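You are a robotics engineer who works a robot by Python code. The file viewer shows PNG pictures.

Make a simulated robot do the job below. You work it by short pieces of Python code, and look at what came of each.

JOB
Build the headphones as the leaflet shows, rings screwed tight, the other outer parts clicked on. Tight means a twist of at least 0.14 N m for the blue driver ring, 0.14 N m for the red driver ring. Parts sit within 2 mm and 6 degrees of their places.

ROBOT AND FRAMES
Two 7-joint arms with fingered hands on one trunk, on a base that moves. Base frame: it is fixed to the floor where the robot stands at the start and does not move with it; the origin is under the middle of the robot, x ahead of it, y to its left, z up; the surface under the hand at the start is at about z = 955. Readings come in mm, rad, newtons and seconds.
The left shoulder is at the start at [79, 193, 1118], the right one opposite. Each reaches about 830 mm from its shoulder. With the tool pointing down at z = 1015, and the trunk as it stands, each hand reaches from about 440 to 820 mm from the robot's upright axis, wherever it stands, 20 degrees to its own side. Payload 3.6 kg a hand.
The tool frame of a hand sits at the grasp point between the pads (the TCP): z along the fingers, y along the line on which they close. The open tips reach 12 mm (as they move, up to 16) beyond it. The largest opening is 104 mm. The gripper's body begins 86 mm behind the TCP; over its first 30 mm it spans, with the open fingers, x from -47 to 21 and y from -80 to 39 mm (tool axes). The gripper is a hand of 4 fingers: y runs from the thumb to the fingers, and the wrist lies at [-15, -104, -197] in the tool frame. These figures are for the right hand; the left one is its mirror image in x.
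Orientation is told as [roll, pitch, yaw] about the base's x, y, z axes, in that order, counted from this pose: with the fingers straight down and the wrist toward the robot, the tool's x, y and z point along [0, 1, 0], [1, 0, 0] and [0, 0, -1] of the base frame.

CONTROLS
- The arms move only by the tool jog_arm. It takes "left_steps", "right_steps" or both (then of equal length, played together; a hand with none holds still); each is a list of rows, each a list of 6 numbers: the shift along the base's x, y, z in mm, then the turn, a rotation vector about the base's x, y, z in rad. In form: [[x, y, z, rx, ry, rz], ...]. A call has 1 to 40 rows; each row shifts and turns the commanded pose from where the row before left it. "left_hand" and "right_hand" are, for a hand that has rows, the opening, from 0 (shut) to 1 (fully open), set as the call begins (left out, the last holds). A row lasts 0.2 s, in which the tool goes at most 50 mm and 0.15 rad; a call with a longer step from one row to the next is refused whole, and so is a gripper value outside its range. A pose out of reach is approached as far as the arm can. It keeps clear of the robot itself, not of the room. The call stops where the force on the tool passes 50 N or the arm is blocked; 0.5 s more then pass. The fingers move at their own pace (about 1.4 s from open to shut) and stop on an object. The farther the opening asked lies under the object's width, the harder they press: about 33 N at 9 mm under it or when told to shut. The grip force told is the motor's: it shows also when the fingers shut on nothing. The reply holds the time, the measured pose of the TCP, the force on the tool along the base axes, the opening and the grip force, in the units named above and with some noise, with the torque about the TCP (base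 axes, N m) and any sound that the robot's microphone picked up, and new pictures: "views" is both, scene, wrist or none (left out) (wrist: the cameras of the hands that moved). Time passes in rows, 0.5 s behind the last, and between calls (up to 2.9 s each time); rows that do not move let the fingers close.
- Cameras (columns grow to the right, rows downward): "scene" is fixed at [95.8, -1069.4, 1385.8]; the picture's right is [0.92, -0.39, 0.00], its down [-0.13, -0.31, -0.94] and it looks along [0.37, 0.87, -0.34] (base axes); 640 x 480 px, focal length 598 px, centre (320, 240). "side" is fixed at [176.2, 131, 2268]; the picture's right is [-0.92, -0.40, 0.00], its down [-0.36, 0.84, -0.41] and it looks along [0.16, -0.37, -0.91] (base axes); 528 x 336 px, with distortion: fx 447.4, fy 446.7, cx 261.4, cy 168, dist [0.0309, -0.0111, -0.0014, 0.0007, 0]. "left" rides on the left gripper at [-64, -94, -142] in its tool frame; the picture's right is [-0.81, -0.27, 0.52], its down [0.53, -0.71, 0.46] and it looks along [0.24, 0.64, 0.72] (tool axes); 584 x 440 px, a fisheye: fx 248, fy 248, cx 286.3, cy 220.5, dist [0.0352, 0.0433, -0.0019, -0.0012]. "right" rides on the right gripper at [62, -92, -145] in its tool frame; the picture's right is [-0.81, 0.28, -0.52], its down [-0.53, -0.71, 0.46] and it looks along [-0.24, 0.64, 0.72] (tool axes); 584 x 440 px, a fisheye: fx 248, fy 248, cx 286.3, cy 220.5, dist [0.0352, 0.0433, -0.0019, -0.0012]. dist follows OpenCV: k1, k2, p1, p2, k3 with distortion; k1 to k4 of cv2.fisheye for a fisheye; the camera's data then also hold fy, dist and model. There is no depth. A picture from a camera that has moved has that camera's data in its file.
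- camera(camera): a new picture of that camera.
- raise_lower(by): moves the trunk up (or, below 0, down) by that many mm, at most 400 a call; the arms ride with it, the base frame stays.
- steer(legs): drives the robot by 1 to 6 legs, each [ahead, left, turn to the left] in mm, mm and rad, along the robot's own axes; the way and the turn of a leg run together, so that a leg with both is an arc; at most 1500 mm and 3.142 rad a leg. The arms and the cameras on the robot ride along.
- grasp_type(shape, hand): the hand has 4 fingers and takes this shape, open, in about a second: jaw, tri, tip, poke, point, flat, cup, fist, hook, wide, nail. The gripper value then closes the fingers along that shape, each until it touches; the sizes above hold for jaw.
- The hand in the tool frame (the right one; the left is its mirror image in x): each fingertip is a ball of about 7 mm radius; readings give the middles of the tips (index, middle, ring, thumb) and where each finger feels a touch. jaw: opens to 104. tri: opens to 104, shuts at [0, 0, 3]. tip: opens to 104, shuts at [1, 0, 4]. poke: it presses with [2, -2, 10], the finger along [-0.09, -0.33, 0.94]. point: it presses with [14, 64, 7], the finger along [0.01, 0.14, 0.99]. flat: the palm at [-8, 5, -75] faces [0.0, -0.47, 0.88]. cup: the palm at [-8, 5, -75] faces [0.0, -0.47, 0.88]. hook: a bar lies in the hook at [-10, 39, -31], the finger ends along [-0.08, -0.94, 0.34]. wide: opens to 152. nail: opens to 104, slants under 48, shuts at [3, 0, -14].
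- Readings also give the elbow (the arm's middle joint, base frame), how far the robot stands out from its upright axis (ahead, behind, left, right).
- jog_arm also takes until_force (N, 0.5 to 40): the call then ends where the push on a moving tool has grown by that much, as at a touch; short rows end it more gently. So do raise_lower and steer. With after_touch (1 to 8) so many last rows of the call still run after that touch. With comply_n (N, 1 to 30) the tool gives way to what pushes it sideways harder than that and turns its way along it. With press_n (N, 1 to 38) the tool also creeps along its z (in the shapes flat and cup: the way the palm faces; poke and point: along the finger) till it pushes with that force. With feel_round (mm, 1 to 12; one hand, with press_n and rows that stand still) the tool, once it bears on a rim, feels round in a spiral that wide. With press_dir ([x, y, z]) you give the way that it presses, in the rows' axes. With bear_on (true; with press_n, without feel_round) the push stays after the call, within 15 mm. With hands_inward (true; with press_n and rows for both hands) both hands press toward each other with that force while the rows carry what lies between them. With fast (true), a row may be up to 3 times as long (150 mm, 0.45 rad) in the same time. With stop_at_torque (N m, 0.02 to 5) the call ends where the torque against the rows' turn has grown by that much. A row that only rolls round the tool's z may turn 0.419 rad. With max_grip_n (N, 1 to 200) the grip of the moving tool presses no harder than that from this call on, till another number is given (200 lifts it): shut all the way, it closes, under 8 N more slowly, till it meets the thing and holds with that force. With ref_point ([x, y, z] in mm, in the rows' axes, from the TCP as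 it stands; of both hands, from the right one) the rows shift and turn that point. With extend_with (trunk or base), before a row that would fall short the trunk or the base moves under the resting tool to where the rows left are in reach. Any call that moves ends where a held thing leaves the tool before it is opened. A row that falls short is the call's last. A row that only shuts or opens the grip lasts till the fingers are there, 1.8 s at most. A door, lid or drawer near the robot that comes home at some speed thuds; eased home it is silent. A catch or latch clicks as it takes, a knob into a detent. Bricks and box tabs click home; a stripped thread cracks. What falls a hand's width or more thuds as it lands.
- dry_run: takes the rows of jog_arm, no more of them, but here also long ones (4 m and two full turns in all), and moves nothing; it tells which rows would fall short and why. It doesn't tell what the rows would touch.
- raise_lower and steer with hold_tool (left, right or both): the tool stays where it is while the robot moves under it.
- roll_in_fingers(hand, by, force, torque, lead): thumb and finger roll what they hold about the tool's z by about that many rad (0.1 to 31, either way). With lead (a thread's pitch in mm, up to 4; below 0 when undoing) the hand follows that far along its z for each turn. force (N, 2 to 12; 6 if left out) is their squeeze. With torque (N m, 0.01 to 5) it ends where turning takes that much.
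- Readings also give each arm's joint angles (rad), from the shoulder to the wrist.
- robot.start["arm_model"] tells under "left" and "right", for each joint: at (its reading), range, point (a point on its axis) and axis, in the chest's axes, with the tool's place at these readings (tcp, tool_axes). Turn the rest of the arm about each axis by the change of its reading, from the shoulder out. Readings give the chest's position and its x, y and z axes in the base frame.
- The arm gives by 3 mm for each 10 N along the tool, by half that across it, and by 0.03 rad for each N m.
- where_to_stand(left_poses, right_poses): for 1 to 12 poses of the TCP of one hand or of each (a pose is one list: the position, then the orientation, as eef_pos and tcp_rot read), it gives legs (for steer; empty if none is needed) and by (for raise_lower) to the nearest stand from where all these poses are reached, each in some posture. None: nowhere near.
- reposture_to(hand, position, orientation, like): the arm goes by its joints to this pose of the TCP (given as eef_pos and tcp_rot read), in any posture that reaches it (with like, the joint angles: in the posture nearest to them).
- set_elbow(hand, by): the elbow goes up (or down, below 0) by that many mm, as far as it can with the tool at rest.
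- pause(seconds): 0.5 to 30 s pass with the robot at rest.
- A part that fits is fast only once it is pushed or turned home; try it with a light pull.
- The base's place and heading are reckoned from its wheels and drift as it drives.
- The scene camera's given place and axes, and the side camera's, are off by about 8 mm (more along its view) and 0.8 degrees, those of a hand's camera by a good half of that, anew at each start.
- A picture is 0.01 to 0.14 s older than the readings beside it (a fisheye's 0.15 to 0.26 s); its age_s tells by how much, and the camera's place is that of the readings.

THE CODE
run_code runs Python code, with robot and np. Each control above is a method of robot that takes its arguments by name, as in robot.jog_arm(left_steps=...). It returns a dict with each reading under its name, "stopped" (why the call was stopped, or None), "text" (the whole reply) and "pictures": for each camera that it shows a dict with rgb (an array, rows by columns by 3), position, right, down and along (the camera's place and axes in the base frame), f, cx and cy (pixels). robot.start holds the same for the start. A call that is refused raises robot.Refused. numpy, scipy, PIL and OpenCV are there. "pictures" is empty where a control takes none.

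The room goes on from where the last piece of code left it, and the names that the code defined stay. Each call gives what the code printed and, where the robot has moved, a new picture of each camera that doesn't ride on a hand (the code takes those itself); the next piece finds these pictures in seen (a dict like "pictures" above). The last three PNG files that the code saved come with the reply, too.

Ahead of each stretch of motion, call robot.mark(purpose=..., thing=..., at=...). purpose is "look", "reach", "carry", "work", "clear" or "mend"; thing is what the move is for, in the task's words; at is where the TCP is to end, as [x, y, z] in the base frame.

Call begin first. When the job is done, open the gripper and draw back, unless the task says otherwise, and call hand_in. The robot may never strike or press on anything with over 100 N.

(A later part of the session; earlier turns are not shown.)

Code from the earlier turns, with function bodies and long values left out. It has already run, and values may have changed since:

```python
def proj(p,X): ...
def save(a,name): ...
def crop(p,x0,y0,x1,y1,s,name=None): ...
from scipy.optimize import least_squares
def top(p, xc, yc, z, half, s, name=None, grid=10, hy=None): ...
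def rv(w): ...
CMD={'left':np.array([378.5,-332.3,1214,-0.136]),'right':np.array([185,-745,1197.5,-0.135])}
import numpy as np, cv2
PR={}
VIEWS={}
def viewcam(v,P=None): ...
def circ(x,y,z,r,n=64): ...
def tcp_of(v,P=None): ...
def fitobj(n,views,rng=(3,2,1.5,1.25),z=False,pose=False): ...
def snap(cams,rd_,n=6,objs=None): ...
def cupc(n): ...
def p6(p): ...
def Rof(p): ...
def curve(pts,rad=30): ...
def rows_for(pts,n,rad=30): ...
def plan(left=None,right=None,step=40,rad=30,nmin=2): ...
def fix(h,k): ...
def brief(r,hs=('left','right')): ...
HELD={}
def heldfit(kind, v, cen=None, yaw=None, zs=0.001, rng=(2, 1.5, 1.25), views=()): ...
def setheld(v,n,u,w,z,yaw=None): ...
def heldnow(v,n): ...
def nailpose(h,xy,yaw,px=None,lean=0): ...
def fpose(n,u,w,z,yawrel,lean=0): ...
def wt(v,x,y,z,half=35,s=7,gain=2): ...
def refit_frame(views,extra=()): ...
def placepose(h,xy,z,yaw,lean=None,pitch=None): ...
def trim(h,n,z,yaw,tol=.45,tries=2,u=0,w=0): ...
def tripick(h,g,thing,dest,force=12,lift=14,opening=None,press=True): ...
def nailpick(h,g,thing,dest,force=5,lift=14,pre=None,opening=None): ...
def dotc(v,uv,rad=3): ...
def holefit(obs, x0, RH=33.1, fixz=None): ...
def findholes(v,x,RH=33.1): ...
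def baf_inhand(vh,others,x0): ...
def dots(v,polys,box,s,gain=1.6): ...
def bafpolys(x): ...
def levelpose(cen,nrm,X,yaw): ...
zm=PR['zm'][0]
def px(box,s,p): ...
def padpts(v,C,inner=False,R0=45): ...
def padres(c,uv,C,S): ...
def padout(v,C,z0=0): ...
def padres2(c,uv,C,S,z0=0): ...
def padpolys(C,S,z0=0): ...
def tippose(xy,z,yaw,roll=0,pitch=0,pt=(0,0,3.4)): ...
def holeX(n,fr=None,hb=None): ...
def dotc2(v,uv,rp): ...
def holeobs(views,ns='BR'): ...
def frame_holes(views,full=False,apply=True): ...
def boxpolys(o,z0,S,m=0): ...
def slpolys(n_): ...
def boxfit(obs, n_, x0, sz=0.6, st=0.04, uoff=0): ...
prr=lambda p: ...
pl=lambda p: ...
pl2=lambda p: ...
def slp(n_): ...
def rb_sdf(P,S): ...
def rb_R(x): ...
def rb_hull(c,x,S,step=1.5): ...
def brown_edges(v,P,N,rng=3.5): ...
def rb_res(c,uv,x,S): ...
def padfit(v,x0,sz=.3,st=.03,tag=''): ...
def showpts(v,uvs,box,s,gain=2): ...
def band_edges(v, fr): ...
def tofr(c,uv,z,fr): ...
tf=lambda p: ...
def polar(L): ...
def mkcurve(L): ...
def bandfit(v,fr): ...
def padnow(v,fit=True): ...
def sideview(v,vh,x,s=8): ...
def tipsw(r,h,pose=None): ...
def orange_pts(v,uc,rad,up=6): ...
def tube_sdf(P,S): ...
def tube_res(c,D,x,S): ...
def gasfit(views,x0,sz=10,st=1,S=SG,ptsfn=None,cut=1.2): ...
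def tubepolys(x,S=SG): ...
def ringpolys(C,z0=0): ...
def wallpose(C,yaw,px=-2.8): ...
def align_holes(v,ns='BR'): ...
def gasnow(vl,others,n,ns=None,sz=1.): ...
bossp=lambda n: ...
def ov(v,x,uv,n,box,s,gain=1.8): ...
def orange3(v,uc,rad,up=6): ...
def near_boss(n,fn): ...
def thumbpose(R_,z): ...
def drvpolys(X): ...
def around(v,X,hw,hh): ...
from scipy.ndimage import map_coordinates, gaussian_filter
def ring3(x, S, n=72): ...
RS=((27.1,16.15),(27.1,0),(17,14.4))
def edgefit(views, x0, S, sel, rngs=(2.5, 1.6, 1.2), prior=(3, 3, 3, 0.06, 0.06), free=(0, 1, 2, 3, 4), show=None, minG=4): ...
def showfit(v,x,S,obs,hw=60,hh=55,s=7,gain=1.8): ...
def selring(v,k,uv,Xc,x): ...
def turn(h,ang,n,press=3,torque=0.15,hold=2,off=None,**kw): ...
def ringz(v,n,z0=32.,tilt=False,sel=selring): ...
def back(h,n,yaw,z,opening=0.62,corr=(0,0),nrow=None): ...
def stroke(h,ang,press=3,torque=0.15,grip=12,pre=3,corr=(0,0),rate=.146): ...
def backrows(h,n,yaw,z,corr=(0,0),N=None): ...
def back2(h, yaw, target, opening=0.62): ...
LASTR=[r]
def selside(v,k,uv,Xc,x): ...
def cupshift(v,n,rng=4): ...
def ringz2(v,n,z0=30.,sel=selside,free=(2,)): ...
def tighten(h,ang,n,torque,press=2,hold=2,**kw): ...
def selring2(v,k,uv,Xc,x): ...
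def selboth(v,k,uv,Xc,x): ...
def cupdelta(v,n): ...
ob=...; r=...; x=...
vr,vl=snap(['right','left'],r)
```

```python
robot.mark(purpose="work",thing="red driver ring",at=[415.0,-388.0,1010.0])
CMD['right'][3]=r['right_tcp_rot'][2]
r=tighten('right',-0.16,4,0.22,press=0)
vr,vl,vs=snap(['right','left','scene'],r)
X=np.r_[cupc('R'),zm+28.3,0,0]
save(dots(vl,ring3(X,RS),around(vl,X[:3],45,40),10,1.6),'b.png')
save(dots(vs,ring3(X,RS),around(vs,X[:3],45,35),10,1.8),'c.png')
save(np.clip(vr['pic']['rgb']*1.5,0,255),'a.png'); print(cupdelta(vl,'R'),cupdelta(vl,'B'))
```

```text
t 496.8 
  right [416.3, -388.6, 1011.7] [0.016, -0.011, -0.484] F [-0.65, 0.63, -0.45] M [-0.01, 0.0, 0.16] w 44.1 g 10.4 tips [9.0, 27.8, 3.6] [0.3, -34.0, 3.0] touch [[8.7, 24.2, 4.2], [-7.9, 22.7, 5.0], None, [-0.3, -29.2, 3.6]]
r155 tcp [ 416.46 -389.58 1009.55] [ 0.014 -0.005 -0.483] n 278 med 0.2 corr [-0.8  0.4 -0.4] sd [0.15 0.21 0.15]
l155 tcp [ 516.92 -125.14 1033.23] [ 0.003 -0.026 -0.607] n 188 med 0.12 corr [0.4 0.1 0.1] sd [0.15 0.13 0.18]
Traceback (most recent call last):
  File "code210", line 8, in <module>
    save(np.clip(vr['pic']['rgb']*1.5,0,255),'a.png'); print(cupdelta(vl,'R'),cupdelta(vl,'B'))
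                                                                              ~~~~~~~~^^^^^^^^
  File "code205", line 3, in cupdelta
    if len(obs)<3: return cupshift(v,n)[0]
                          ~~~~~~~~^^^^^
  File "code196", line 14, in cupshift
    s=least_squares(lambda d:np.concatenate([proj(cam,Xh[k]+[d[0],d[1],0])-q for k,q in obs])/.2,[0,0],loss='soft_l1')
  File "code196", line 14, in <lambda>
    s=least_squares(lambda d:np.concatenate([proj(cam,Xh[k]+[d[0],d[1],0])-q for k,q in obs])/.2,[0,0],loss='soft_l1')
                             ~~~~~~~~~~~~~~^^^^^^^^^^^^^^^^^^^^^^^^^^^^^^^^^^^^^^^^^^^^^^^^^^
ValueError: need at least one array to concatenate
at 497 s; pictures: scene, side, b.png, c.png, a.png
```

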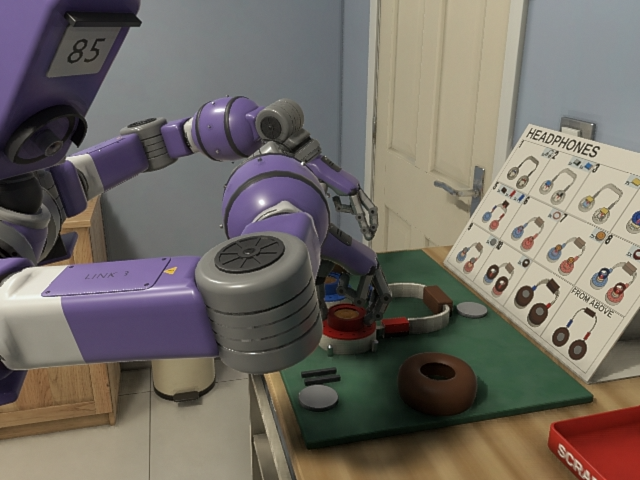

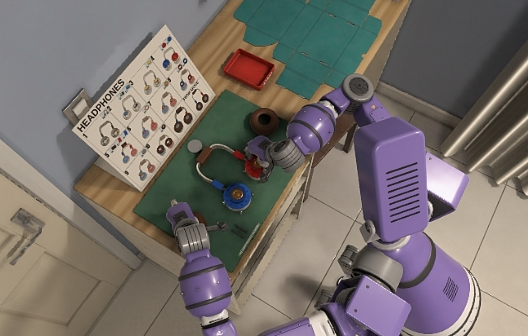

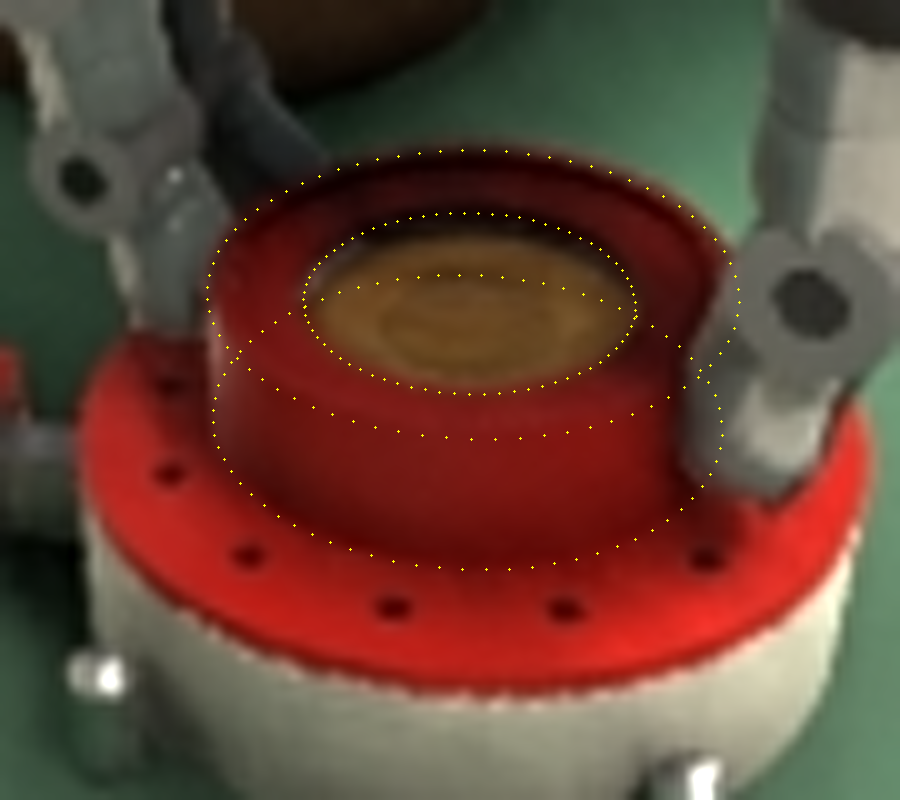

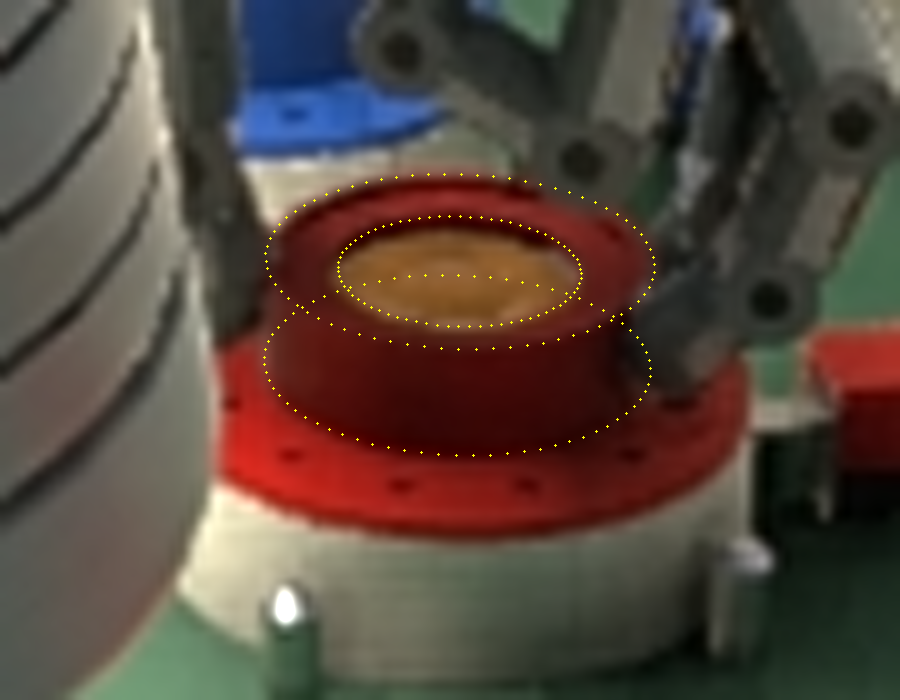

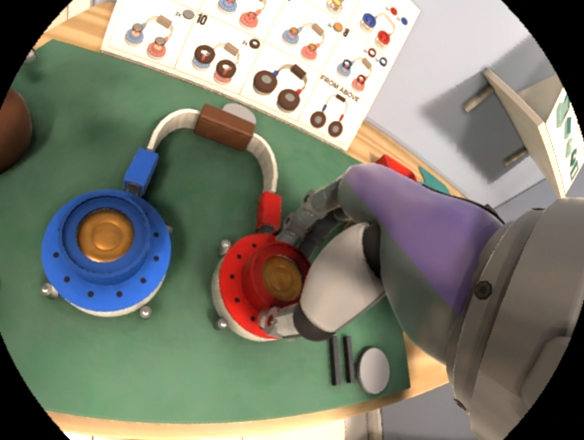

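```python
r=robot.jog_arm(right_steps=[[0,0,0,0,0,-0.022]]*3+[[0]*6]*2,stop_at_torque=0.13); brief(r,['right']); LASTR[0]=r; CMD['right'][3]=r['right_tcp_rot'][2]
```

```text
t 497.9 
  right [417.3, -389.4, 1009.6] [0.016, -0.01, -0.545] F [-0.52, 0.04, 0.5] M [0.01, 0.03, 0.21] w 44.4 g 11.3 tips [9.0, 27.8, 3.6] [0.3, -34.0, 3.0] touch [[9.8, 22.9, 4.3], [-8.2, 22.7, 4.2], None, [0.2, -28.9, 3.4]]
at 498 s; pictures: scene, side
```

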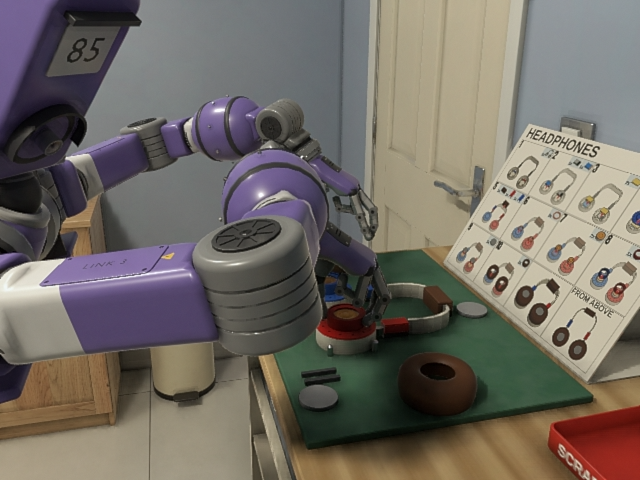

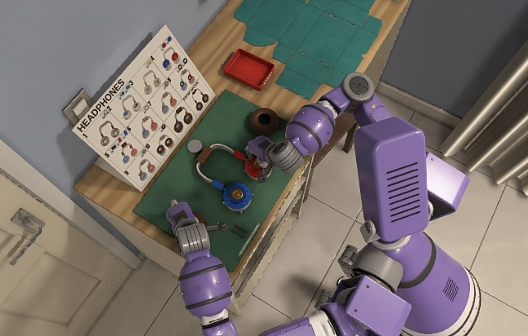

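```python
v=VIEWS['r122']; a=top(viewcam(v),335,-505,zm,75,6); 
v=VIEWS['r128']; b=top(viewcam(v),630,-377,zm,75,6)
save(np.clip(np.hstack([a,b])*1.3,0,255),'a.png')
v=VIEWS['r128']; save(np.clip(crop(v['pic'],215,55,365,205,7)*1.1,0,255),'b.png')
print(PR['S_disc'],PR['o_railR'], [ (k,PR[k]) for k in PR if 'rail' in k and k.startswith('S_')])
X=np.r_[PR['o_discN'][:2],zm]; v=VIEWS['r122']
save(dots(v,[circ(X[0],X[1],zm+z_,23.2,60)[0] for z_ in(0,5)],around(v,X,50,45),9,1.1),'c.png')
```

```text
[23.247  4.669] [ 344.746 -461.505   -0.139] [('S_rail', array([22.997,  1.897,  3.729,  9.209]))]
at 498 s; pictures: a.png, b.png, c.png
```

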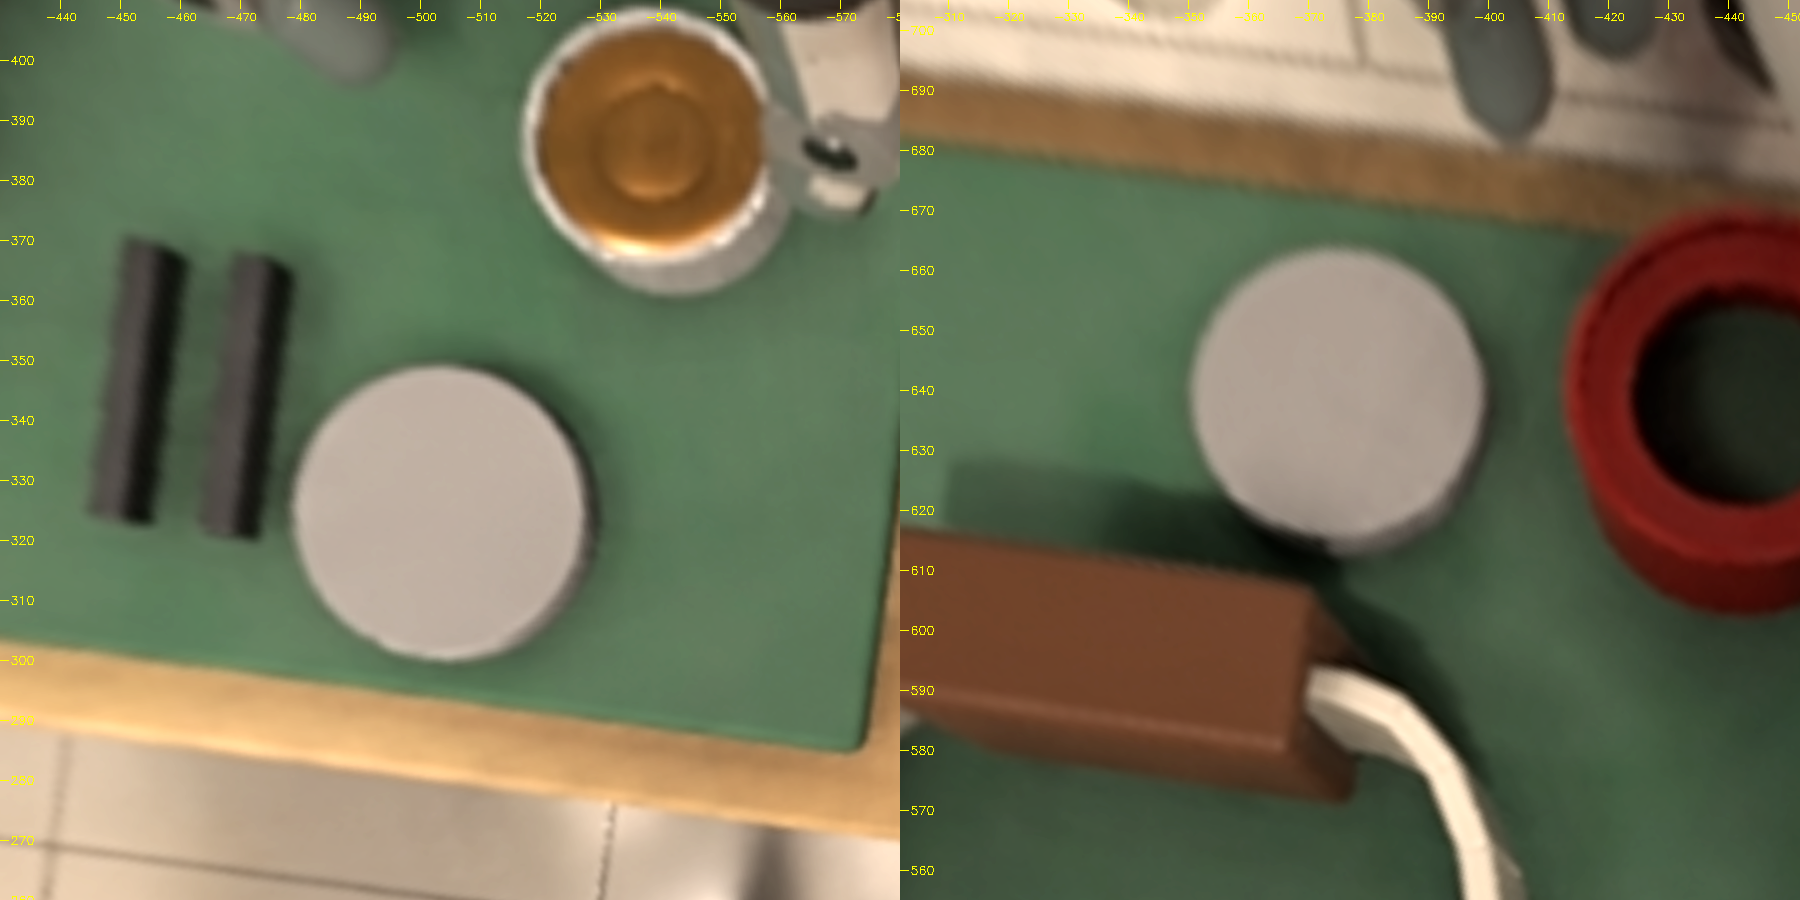

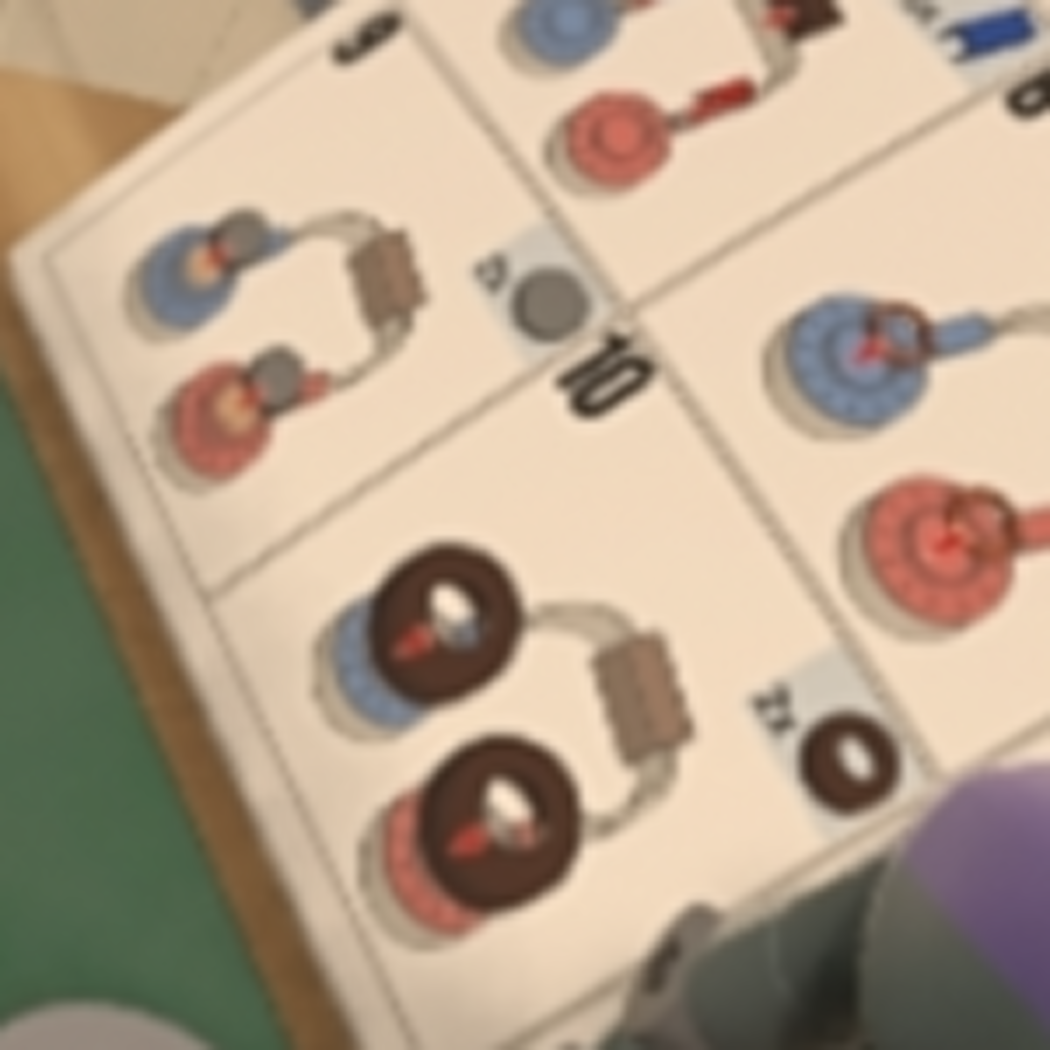

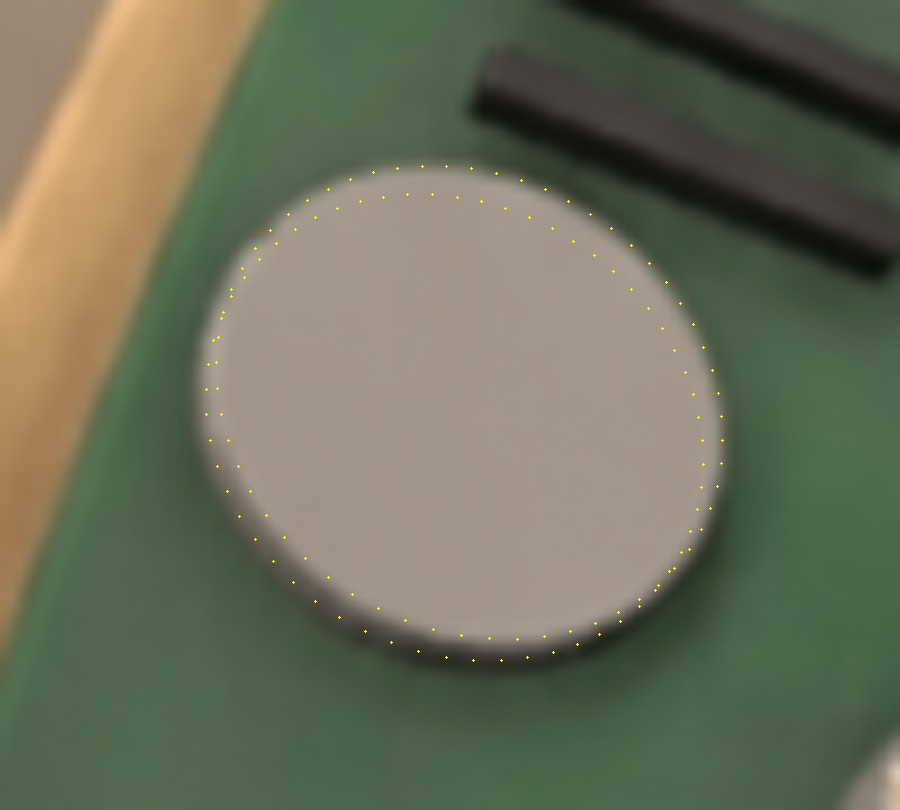

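```python
c=np.r_[np.array(r['right_eef_pos'])+[-1,0,0],-0.545,0.016,-0.010]; CMD['right']=c.copy()
gN=nailpose('right',PR['o_discN'][:2],0.3); print(gN)
wr=[c+[0,0,30,0,0,0],np.r_[370,-450,zm+70,-0.1,0.005,0],gN+[0,0,42,0,0,0]]
rows,ends=plan(None,wr,34,18,2)
for k in rows: rows[k]=[[0]*6]*2+list(rows[k])+[[0]*6]
tx=robot.dry_run(**rows)['text'].split('\n')[0]; print(tx); assert 'every row' in tx
tx=robot.dry_run(right_steps=rows['right_steps']+[[0,0,-42,0,0,0]])['text'].split('\n')[0]; print(tx); assert 'every row' in tx
robot.mark(purpose="reach",thing="grey disc",at=[float(x) for x in gN[:3]])
r=robot.jog_arm(**rows,right_hand=0.75); brief(r,['right']); CMD['right']=ends['right'].copy()
r=robot.grasp_type(shape='nail',hand='right'); brief(r,['right'])
vr,vl,vs=snap(['right','left','scene'],r); fix('right',vr)
fitobj('discN',[vr])
X=np.r_[PR['o_discN'][:2],zm]
save(dots(vr,[circ(X[0],X[1],zm+z_,23.25,60)[0] for z_ in(0,4.7)],around(vr,X,70,60),7,1.1),'a.png')
save(np.clip(vl['pic']['rgb']*1.5,0,255),'b.png')
```

```text
[ 324.392 -506.783  960.419    0.3      0.       0.   ]
every row is in reach
every row is in reach
t 502.4 
  right [323.7, -505.2, 1001.5] [0.007, 0.003, 0.291] F [-1.0, 0.0, 0.3] M [0.03, -0.03, -0.04] w 79.0 g 0.1 tips [9.1, 45.5, 3.1] [-0.6, -46.2, 2.7] touch None
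t 503.3 
  right [323.9, -505.3, 1001.4] [0.007, 0.003, 0.29] F [0.4, 0.0, 0.7] M [0.01, 0.02, 0.0] w 99.6 g 0.1 tips [0.0, 56.4, 2.8] [-0.2, -60.1, 1.5] touch None
r156 tcp [ 323.9  -507.33 1001.6 ] [0.007 0.006 0.29 ] n 304 med 0.21 corr [ 0.2 -0.6 -0.5] sd [0.14 0.11 0.2 ]
l156 tcp [ 516.91 -125.19 1033.4 ] [ 0.004 -0.027 -0.607] n 209 med 0.12 corr [0.2 0.1 0.3] sd [0.12 0.12 0.17]
discN [ 324.011 -505.483] z [0.] sd [0.087 0.082] n 58 med 0.11
at 503 s; pictures: scene, side, a.png, b.png
```

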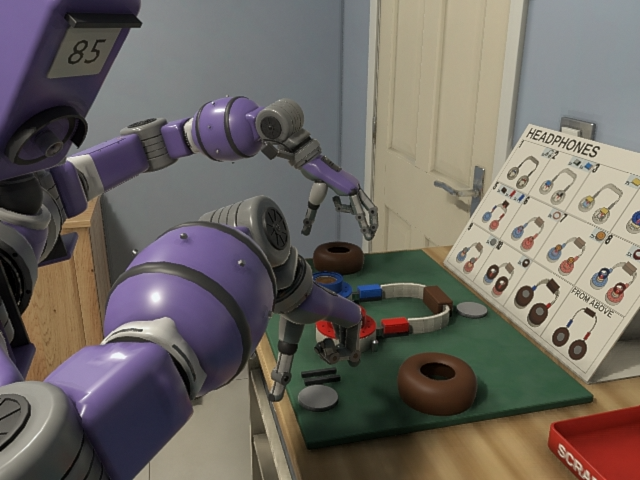

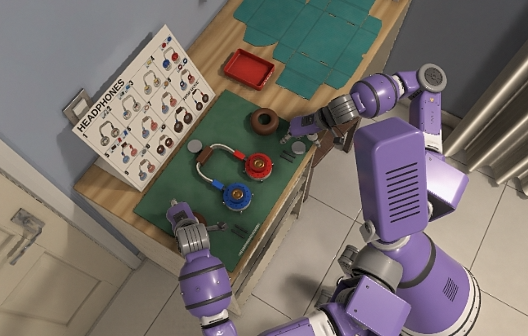

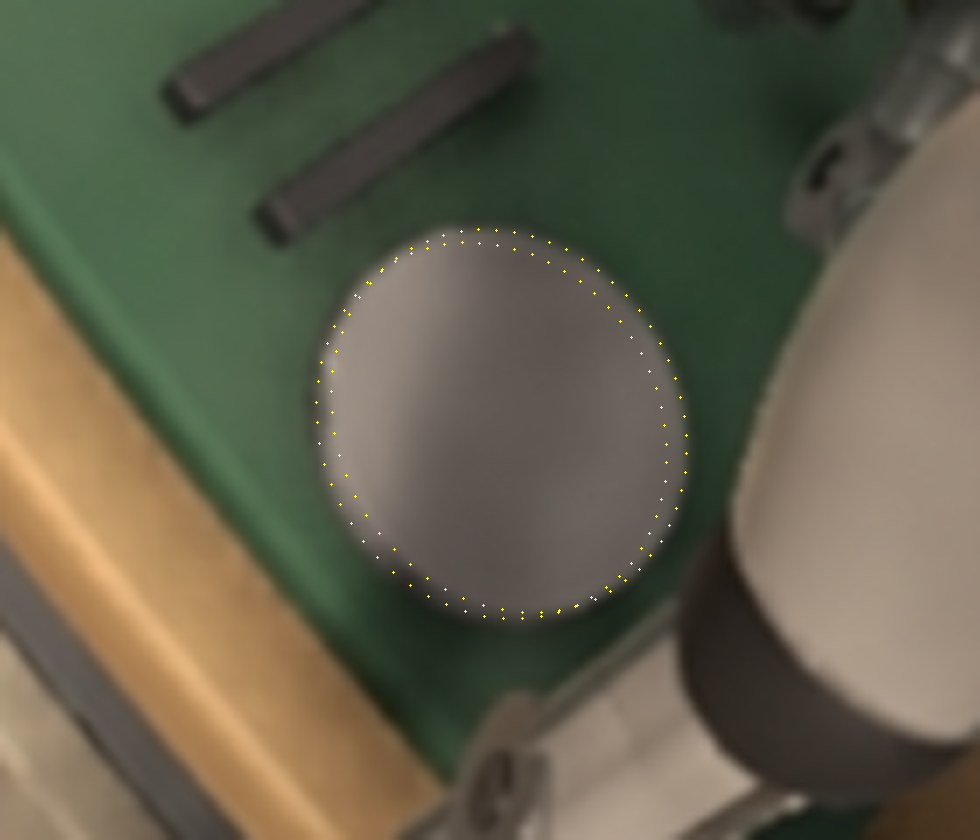

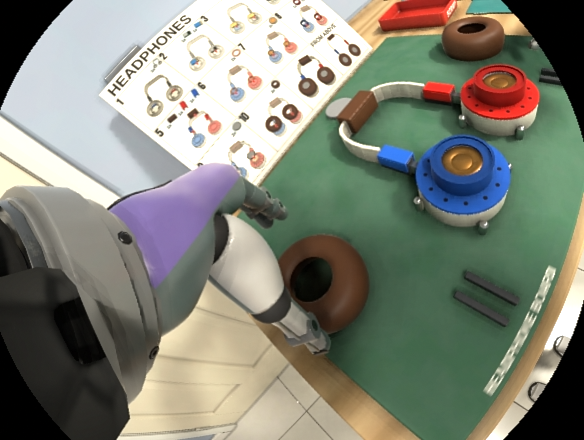

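```python
dB,oB=cupshift(vl,'B',rng=7); dR,oR=cupshift(vl,'R',rng=5); print(dB,len(oB),dR,len(oR))
B=cupc('B')+dB; R_=cupc('R')+dR; FR_old=PR['frame'].copy()
PR['frame']=np.r_[(B+R_)/2,np.arctan2(-(B-R_)[0],(B-R_)[1])]; print(PR['frame'],np.linalg.norm(B-R_))
fr=frame_holes([vl,vs],apply=False)
CMD['right'][4:]=[0.007,0.004]
gN=nailpose('right',PR['o_discN'][:2],0.3)
c=CMD['right'].copy()
rows,ends=plan(None,[gN+[0,0,9,0,0,0]],9,18,2)
rows['right_steps']=[[0,0,-2,0,0,0],[0,0,-3,0,0,0]]+[list(a) for a in rows_for([c+[0,0,-5,0,0,0],gN+[0,0,9,0,0,0]],5,10)]+[[0]*6]*2
print(np.round(rows['right_steps'],2))
r=robot.jog_arm(**rows,right_hand=0.48,until_force=4); brief(r,['right']); CMD['right']=gN+[0,0,9,0,0,0]
vr,vs=snap(['right','scene'],r); fix('right',vr); fitobj('discN',[vr])
t_,Rt=tcp_of(vr); print('disc centre in tool',(Rt.T@(np.r_[PR['o_discN'][:2],zm]-t_)).round(2))
X=np.r_[PR['o_discN'][:2],zm]
save(dots(vr,[circ(X[0],X[1],zm+z_,23.25,60)[0] for z_ in(0,4.7)],around(vr,X,70,60),7,1.3),'a.png')
save(dots(vs,[circ(X[0],X[1],zm+z_,23.25,60)[0] for z_ in(0,4.7)],around(vs,X,55,40),9,1.8),'b.png')
```

```text
[1.275 1.639] 1 [1.388 1.815] 1
[ 423.914 -326.006   -0.132] 119.99180389475197
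frame [ 423.96  -326.237   -0.146]  {'l156B': 2, 'l156R': 2} med px 0.54
[[ 0.    0.   -2.    0.    0.    0.  ]
 [ 0.    0.   -3.    0.    0.    0.  ]
 [ 0.07  0.08 -3.74 -0.   -0.    0.  ]
 [ 0.11  0.14 -6.28 -0.   -0.    0.  ]
 [ 0.13  0.16 -7.13 -0.   -0.    0.  ]
 [ 0.11  0.14 -6.28 -0.   -0.    0.  ]
 [ 0.07  0.08 -3.74 -0.   -0.    0.  ]
 [ 0.    0.    0.    0.    0.    0.  ]
 [ 0.    0.    0.    0.    0.    0.  ]]
t 505.4 
  right [324.3, -505.8, 970.8] [0.0, -0.005, 0.301] F [0.08, 0.01, -0.29] M [0.01, -0.01, 0.01] w 50.2 g 0.0 tips [1.0, 31.4, -11.4] [1.1, -32.6, -13.3] touch None
r157 tcp [ 324.2  -506.63  969.9 ] [-0.    -0.002  0.299] n 266 med 0.15 corr [-0.1  0.4 -1.4] sd [0.15 0.1  0.17]
discN [ 324.071 -505.475] z [0.] sd [0.118 0.115] n 28 med 0.28
disc centre in tool [1.14 0.21 2.58]
at 505 s; pictures: scene, side, a.png, b.png
```

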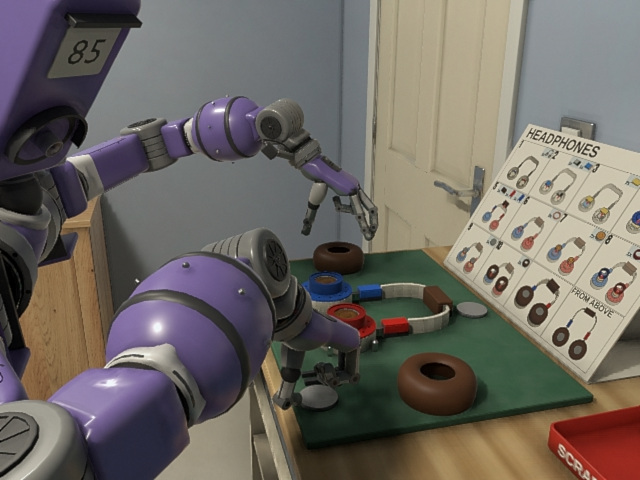

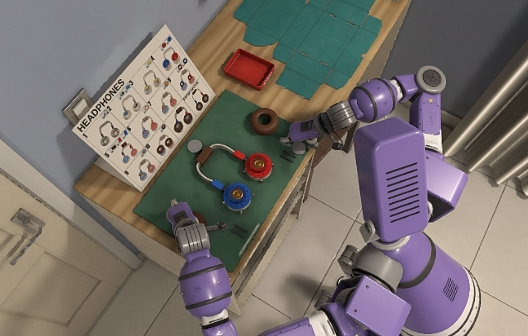

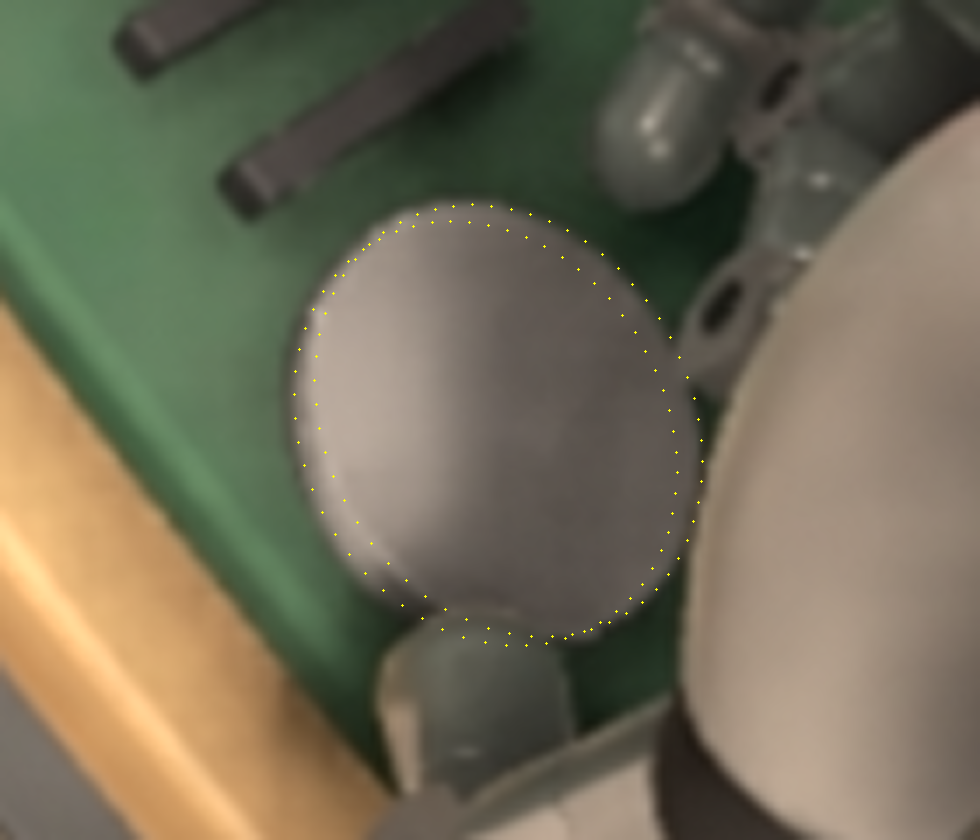

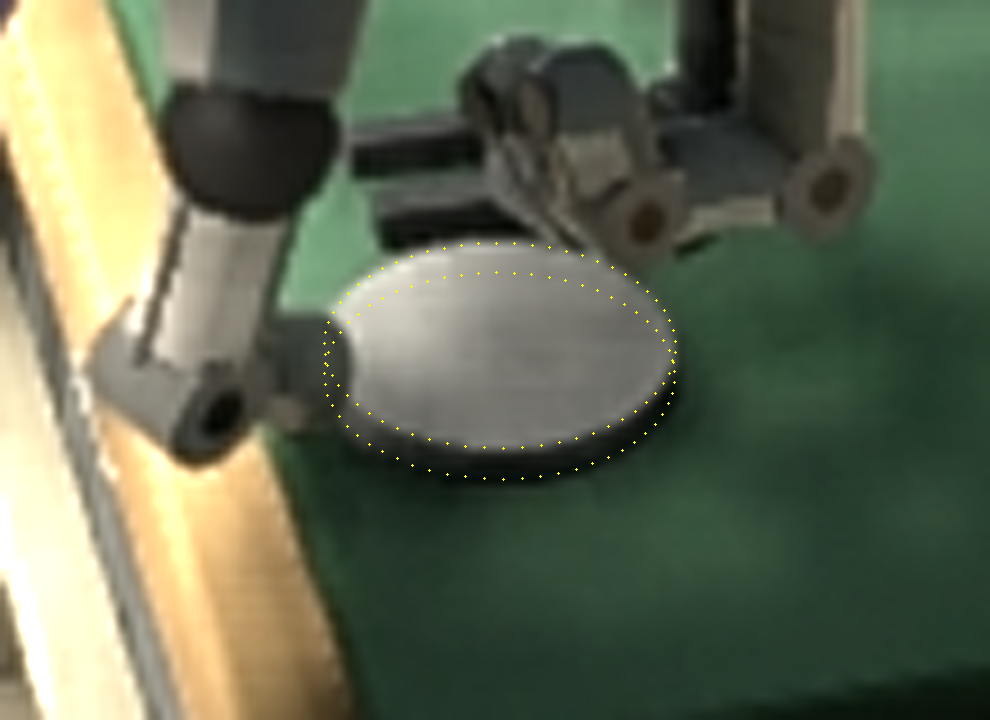

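```python
gN=nailpose('right',PR['o_discN'][:2],0.3,px=1.1); gN[:3]+=Rof(gN)@[0,0.6,0]
CMD['right'][4:]=[0,-0.002]
r,ok=nailpick('right',gN,'grey disc',np.r_[cupc('R'),zm+38],force=5,lift=14)
vr,vs=snap(['right','scene'],r); 
t_,Rt=tcp_of(vr); X=t_+Rt@[1.1,-0.6,-6.9]; print(ok,X-[0,0,zm])
save(dots(vr,[circ(X[0],X[1],X[2]+z_,23.4,60)[0] for z_ in(0,4.9)],around(vr,X,70,60),7,1.3),'a.png')
save(dots(vs,[circ(X[0],X[1],X[2]+z_,23.4,60)[0] for z_ in(0,4.9)],around(vs,X,55,40),9,1.8),'b.png')
```

```text
t 506.2 
  right [324.8, -505.5, 964.2] [-0.005, 0.004, 0.3] F [1.6, -0.2, 0.7] M [0.0, -0.02, 0.0] w 50.2 g 0.0 tips [1.0, 31.4, -11.4] [1.1, -32.6, -13.3] touch None
t 507.2 
  right [325.2, -505.2, 963.3] [-0.008, 0.0, 0.3] F [-0.16, -0.23, 1.71] M [0.04, -0.02, 0.01] w 49.9 g 0.0 tips [1.0, 31.4, -11.4] [1.1, -32.6, -13.3] touch [[3.8, 29.1, -4.2], None, None, [-3.7, -29.2, -3.9]]
t 508.3 
  right [325.6, -506.0, 960.6] [-0.008, 0.001, 0.3] F [0.09, 0.08, 1.58] M [0.02, 0.0, -0.01] w 42.7 g 5.2 tips [0.7, 28.6, -14.5] [0.6, -28.0, -14.2] touch [[1.7, 24.0, -11.2], None, None, [0.7, -23.1, -9.5]]
t 509.3 
  right [325.5, -505.3, 974.6] [-0.006, 0.003, 0.3] F [0.03, -0.24, -0.17] M [0.01, 0.0, -0.01] w 41.9 g 5.0 tips [1.5, 27.7, -13.9] [0.6, -28.0, -14.2] touch [[1.2, 25.5, -6.8], None, None, [0.2, -23.5, -8.5]]
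r158 tcp [ 326.01 -505.47  972.15] [-0.006  0.004  0.301] n 241 med 0.16 corr [ 0.7  1.3 -0.5] sd [0.23 0.16 0.22]
True [ 325.119 -504.549   11.726]
at 509 s; pictures: scene, side, a.png, b.png
```

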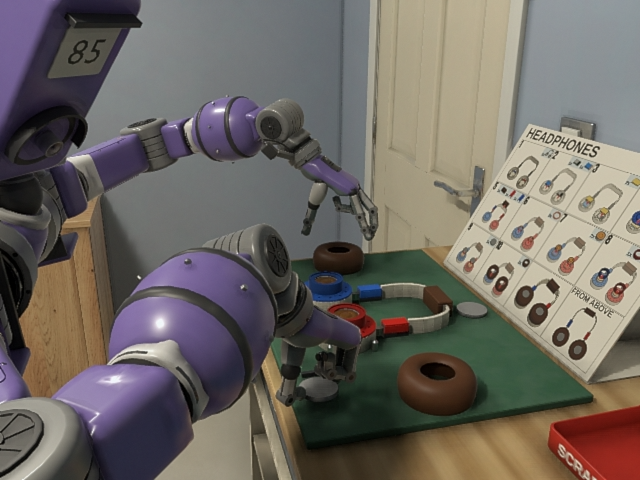

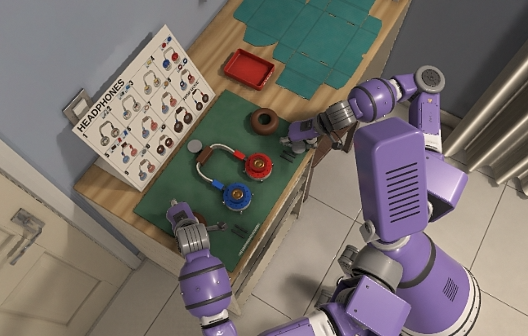

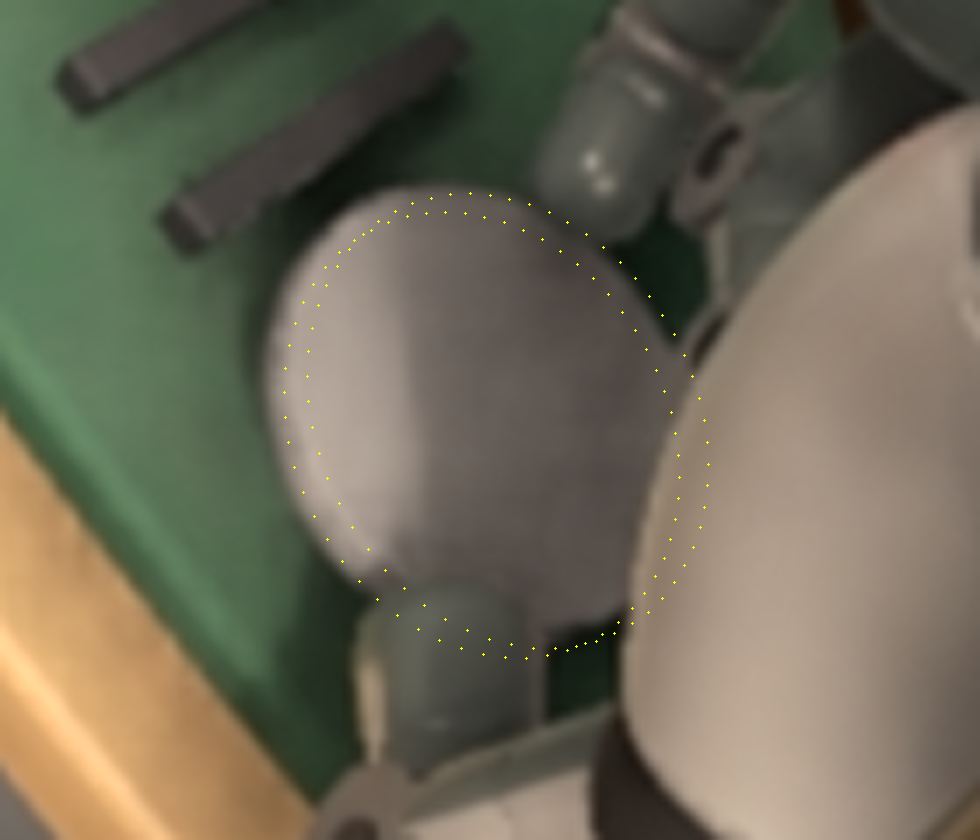

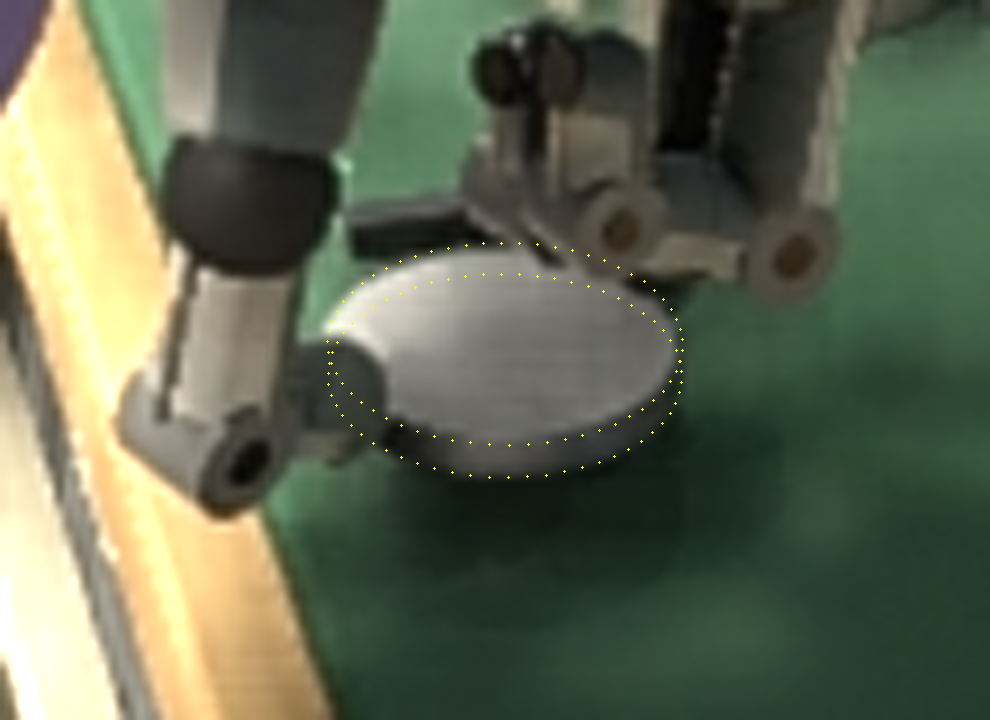

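```python
DS=((23.5,4.9),(23.5,0))
def seldisc(v,k,uv,Xc,x):
    cam=viewcam(v)['position']; c=Xc.mean(0); rad=(Xc-c); rad/=np.linalg.norm(rad,axis=1)[:,None]; d=cam-Xc; d[:,2]=0; d/=np.linalg.norm(d,axis=1)[:,None]; f=(rad*d).sum(1)
    m=[np.ones(len(f),bool),f>.3][k]
    t_,Rt=tcp_of(DV[0]); L=(Xc-t_)@Rt
    if v['cam']=='right': m&=~((L[:,1]<0)&(L[:,0]>-8)&(L[:,0]<13))&~((L[:,1]>0)&(abs(L[:,0]-1)<6))&~((L[:,0]<-9)&(L[:,1]>-20)&(L[:,1]<19)); m&=(f<0)|(k==1)|(f>.5)
    else: m&=(abs(L[:,0]-1)>10)&((f<0)|(f>.4))
    return m
DV=[vr]
t_,Rt=tcp_of(vr); X=t_+Rt@[3.3,-0.3,-6.5]
x,obs=edgefit([vr,vs],np.r_[X,0,0],DS,seldisc,rngs=(2.5,1.5,1.1),prior=(3,3,3,.15,.15))
print('cen',(Rt.T@(x[:3]-t_)).round(2),'nrm',(Rt.T@rv(np.array([x[3],x[4],0]))[:,2]).round(3))
save(showfit(vr,x,DS,obs,s=8,gain=1.4),'a.png'); save(showfit(vs,x,DS,obs,35,25,14,2),'b.png')
# frame
def holes_all(v,n,rng=7):
    cam=viewcam(v); Xh=holeX(n); g=v['pic']['rgb'].astype(float)[...,2 if n=='B' else 0]
    d=np.linalg.norm(cam['position']-Xh[0]); sg=max(.6,1.0*cam['f']/d)
    D=(gaussian_filter(g,sg*2.2)-gaussian_filter(g,sg*.8))/(gaussian_filter(g,sg*2.2)+10)
    Dm=(D==__import__('scipy.ndimage').ndimage.maximum_filter(D,5))&(D>.05); pk=np.argwhere(Dm)[:,::-1].astype(float)
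    uv=proj(cam,Xh); pk=pk[(np.linalg.norm(pk[:,None]-uv[None],axis=2).min(1)<rng+2)]
    best=None
    for du in np.arange(-rng,rng+.01,.5):
        for dv in np.arange(-rng,rng+.01,.5):
            dd=np.linalg.norm(pk[:,None]-(uv+[du,dv])[None],axis=2).min(0); s=np.exp(-dd**2/1.5).sum()
            if best is None or s>best[0]: best=(s,du,dv)
    obs=[]
    for k,q in enumerate(uv+best[1:]):
        j=np.linalg.norm(pk-q,axis=1).argmin()
        if np.linalg.norm(pk[j]-q)<1.6:
            yy,xx=np.mgrid[-1:1.01:.05,-1:1.01:.05]; i0,j0=int(pk[j,1]),int(pk[j,0]); P=map_coordinates(D[i0-5:i0+6,j0-5:j0+6],[5+yy,5+xx],order=3); jj=np.unravel_index(P.argmax(),P.shape)
            obs.append((k,pk[j]+[xx[jj],yy[jj]]))
    return obs
def framefit(views,ns='BR',apply=True):
    O=[(v,n,k,q) for v in views for n in ns for k,q in holes_all(v,n)]; f0=PR['frame'].copy(); cams={v['id']:viewcam(v) for v in views}
    def f(p):
        X={n:holeX(n,p) for n in ns}; return np.r_[np.concatenate([proj(cams[v['id']],X[n][k])-q for v,n,k,q in O])/.25,(p-f0)/[4,4,.04]]
    s=least_squares(f,f0,loss='soft_l1',x_scale=[1,1,.01])
    from collections import Counter
    print('frame',s.x.round(3),dict(Counter(v['id']+n for v,n,k,q in O)),'med',round(np.median(abs(s.fun[:-3]))*.25,2))
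    if apply: PR['frame']=s.x
    return s.x
PR['frame']=FR_old.copy()
for vv in ([vl],[VIEWS['s156']],[VIEWS['r155']]): framefit(vv,apply=False)
framefit([vl,VIEWS['s156']])
save(dots(vl,[holeX('B'),holeX('R')]+ringpolys(cupc('B'),28.3)+ringpolys(cupc('R'),28.3),around(vl,np.r_[PR['frame'][:2],zm+30],80,85),6,1.4),'c.png')
```

```text
fit [ 325.438 -503.02   977.859   -0.031    0.02 ] sd [0.085 0.073 0.081 0.003 0.004] n 88 med 0.19
cen [ 2.47  0.16 -5.73] nrm [ 0.018  0.024 -1.   ]
frame [ 422.435 -328.963   -0.186] {'l156B': 4, 'l156R': 3} med 0.54
frame [ 422.334 -328.597   -0.163] {'s156B': 7, 's156R': 4} med 0.41
frame [ 424.409 -326.635   -0.162] {'r155B': 3, 'r155R': 4} med 0.35
frame [ 422.749 -329.032   -0.175] {'l156B': 4, 'l156R': 3, 's156B': 7, 's156R': 4} med 0.47
at 509 s; pictures: a.png, b.png, c.png
```

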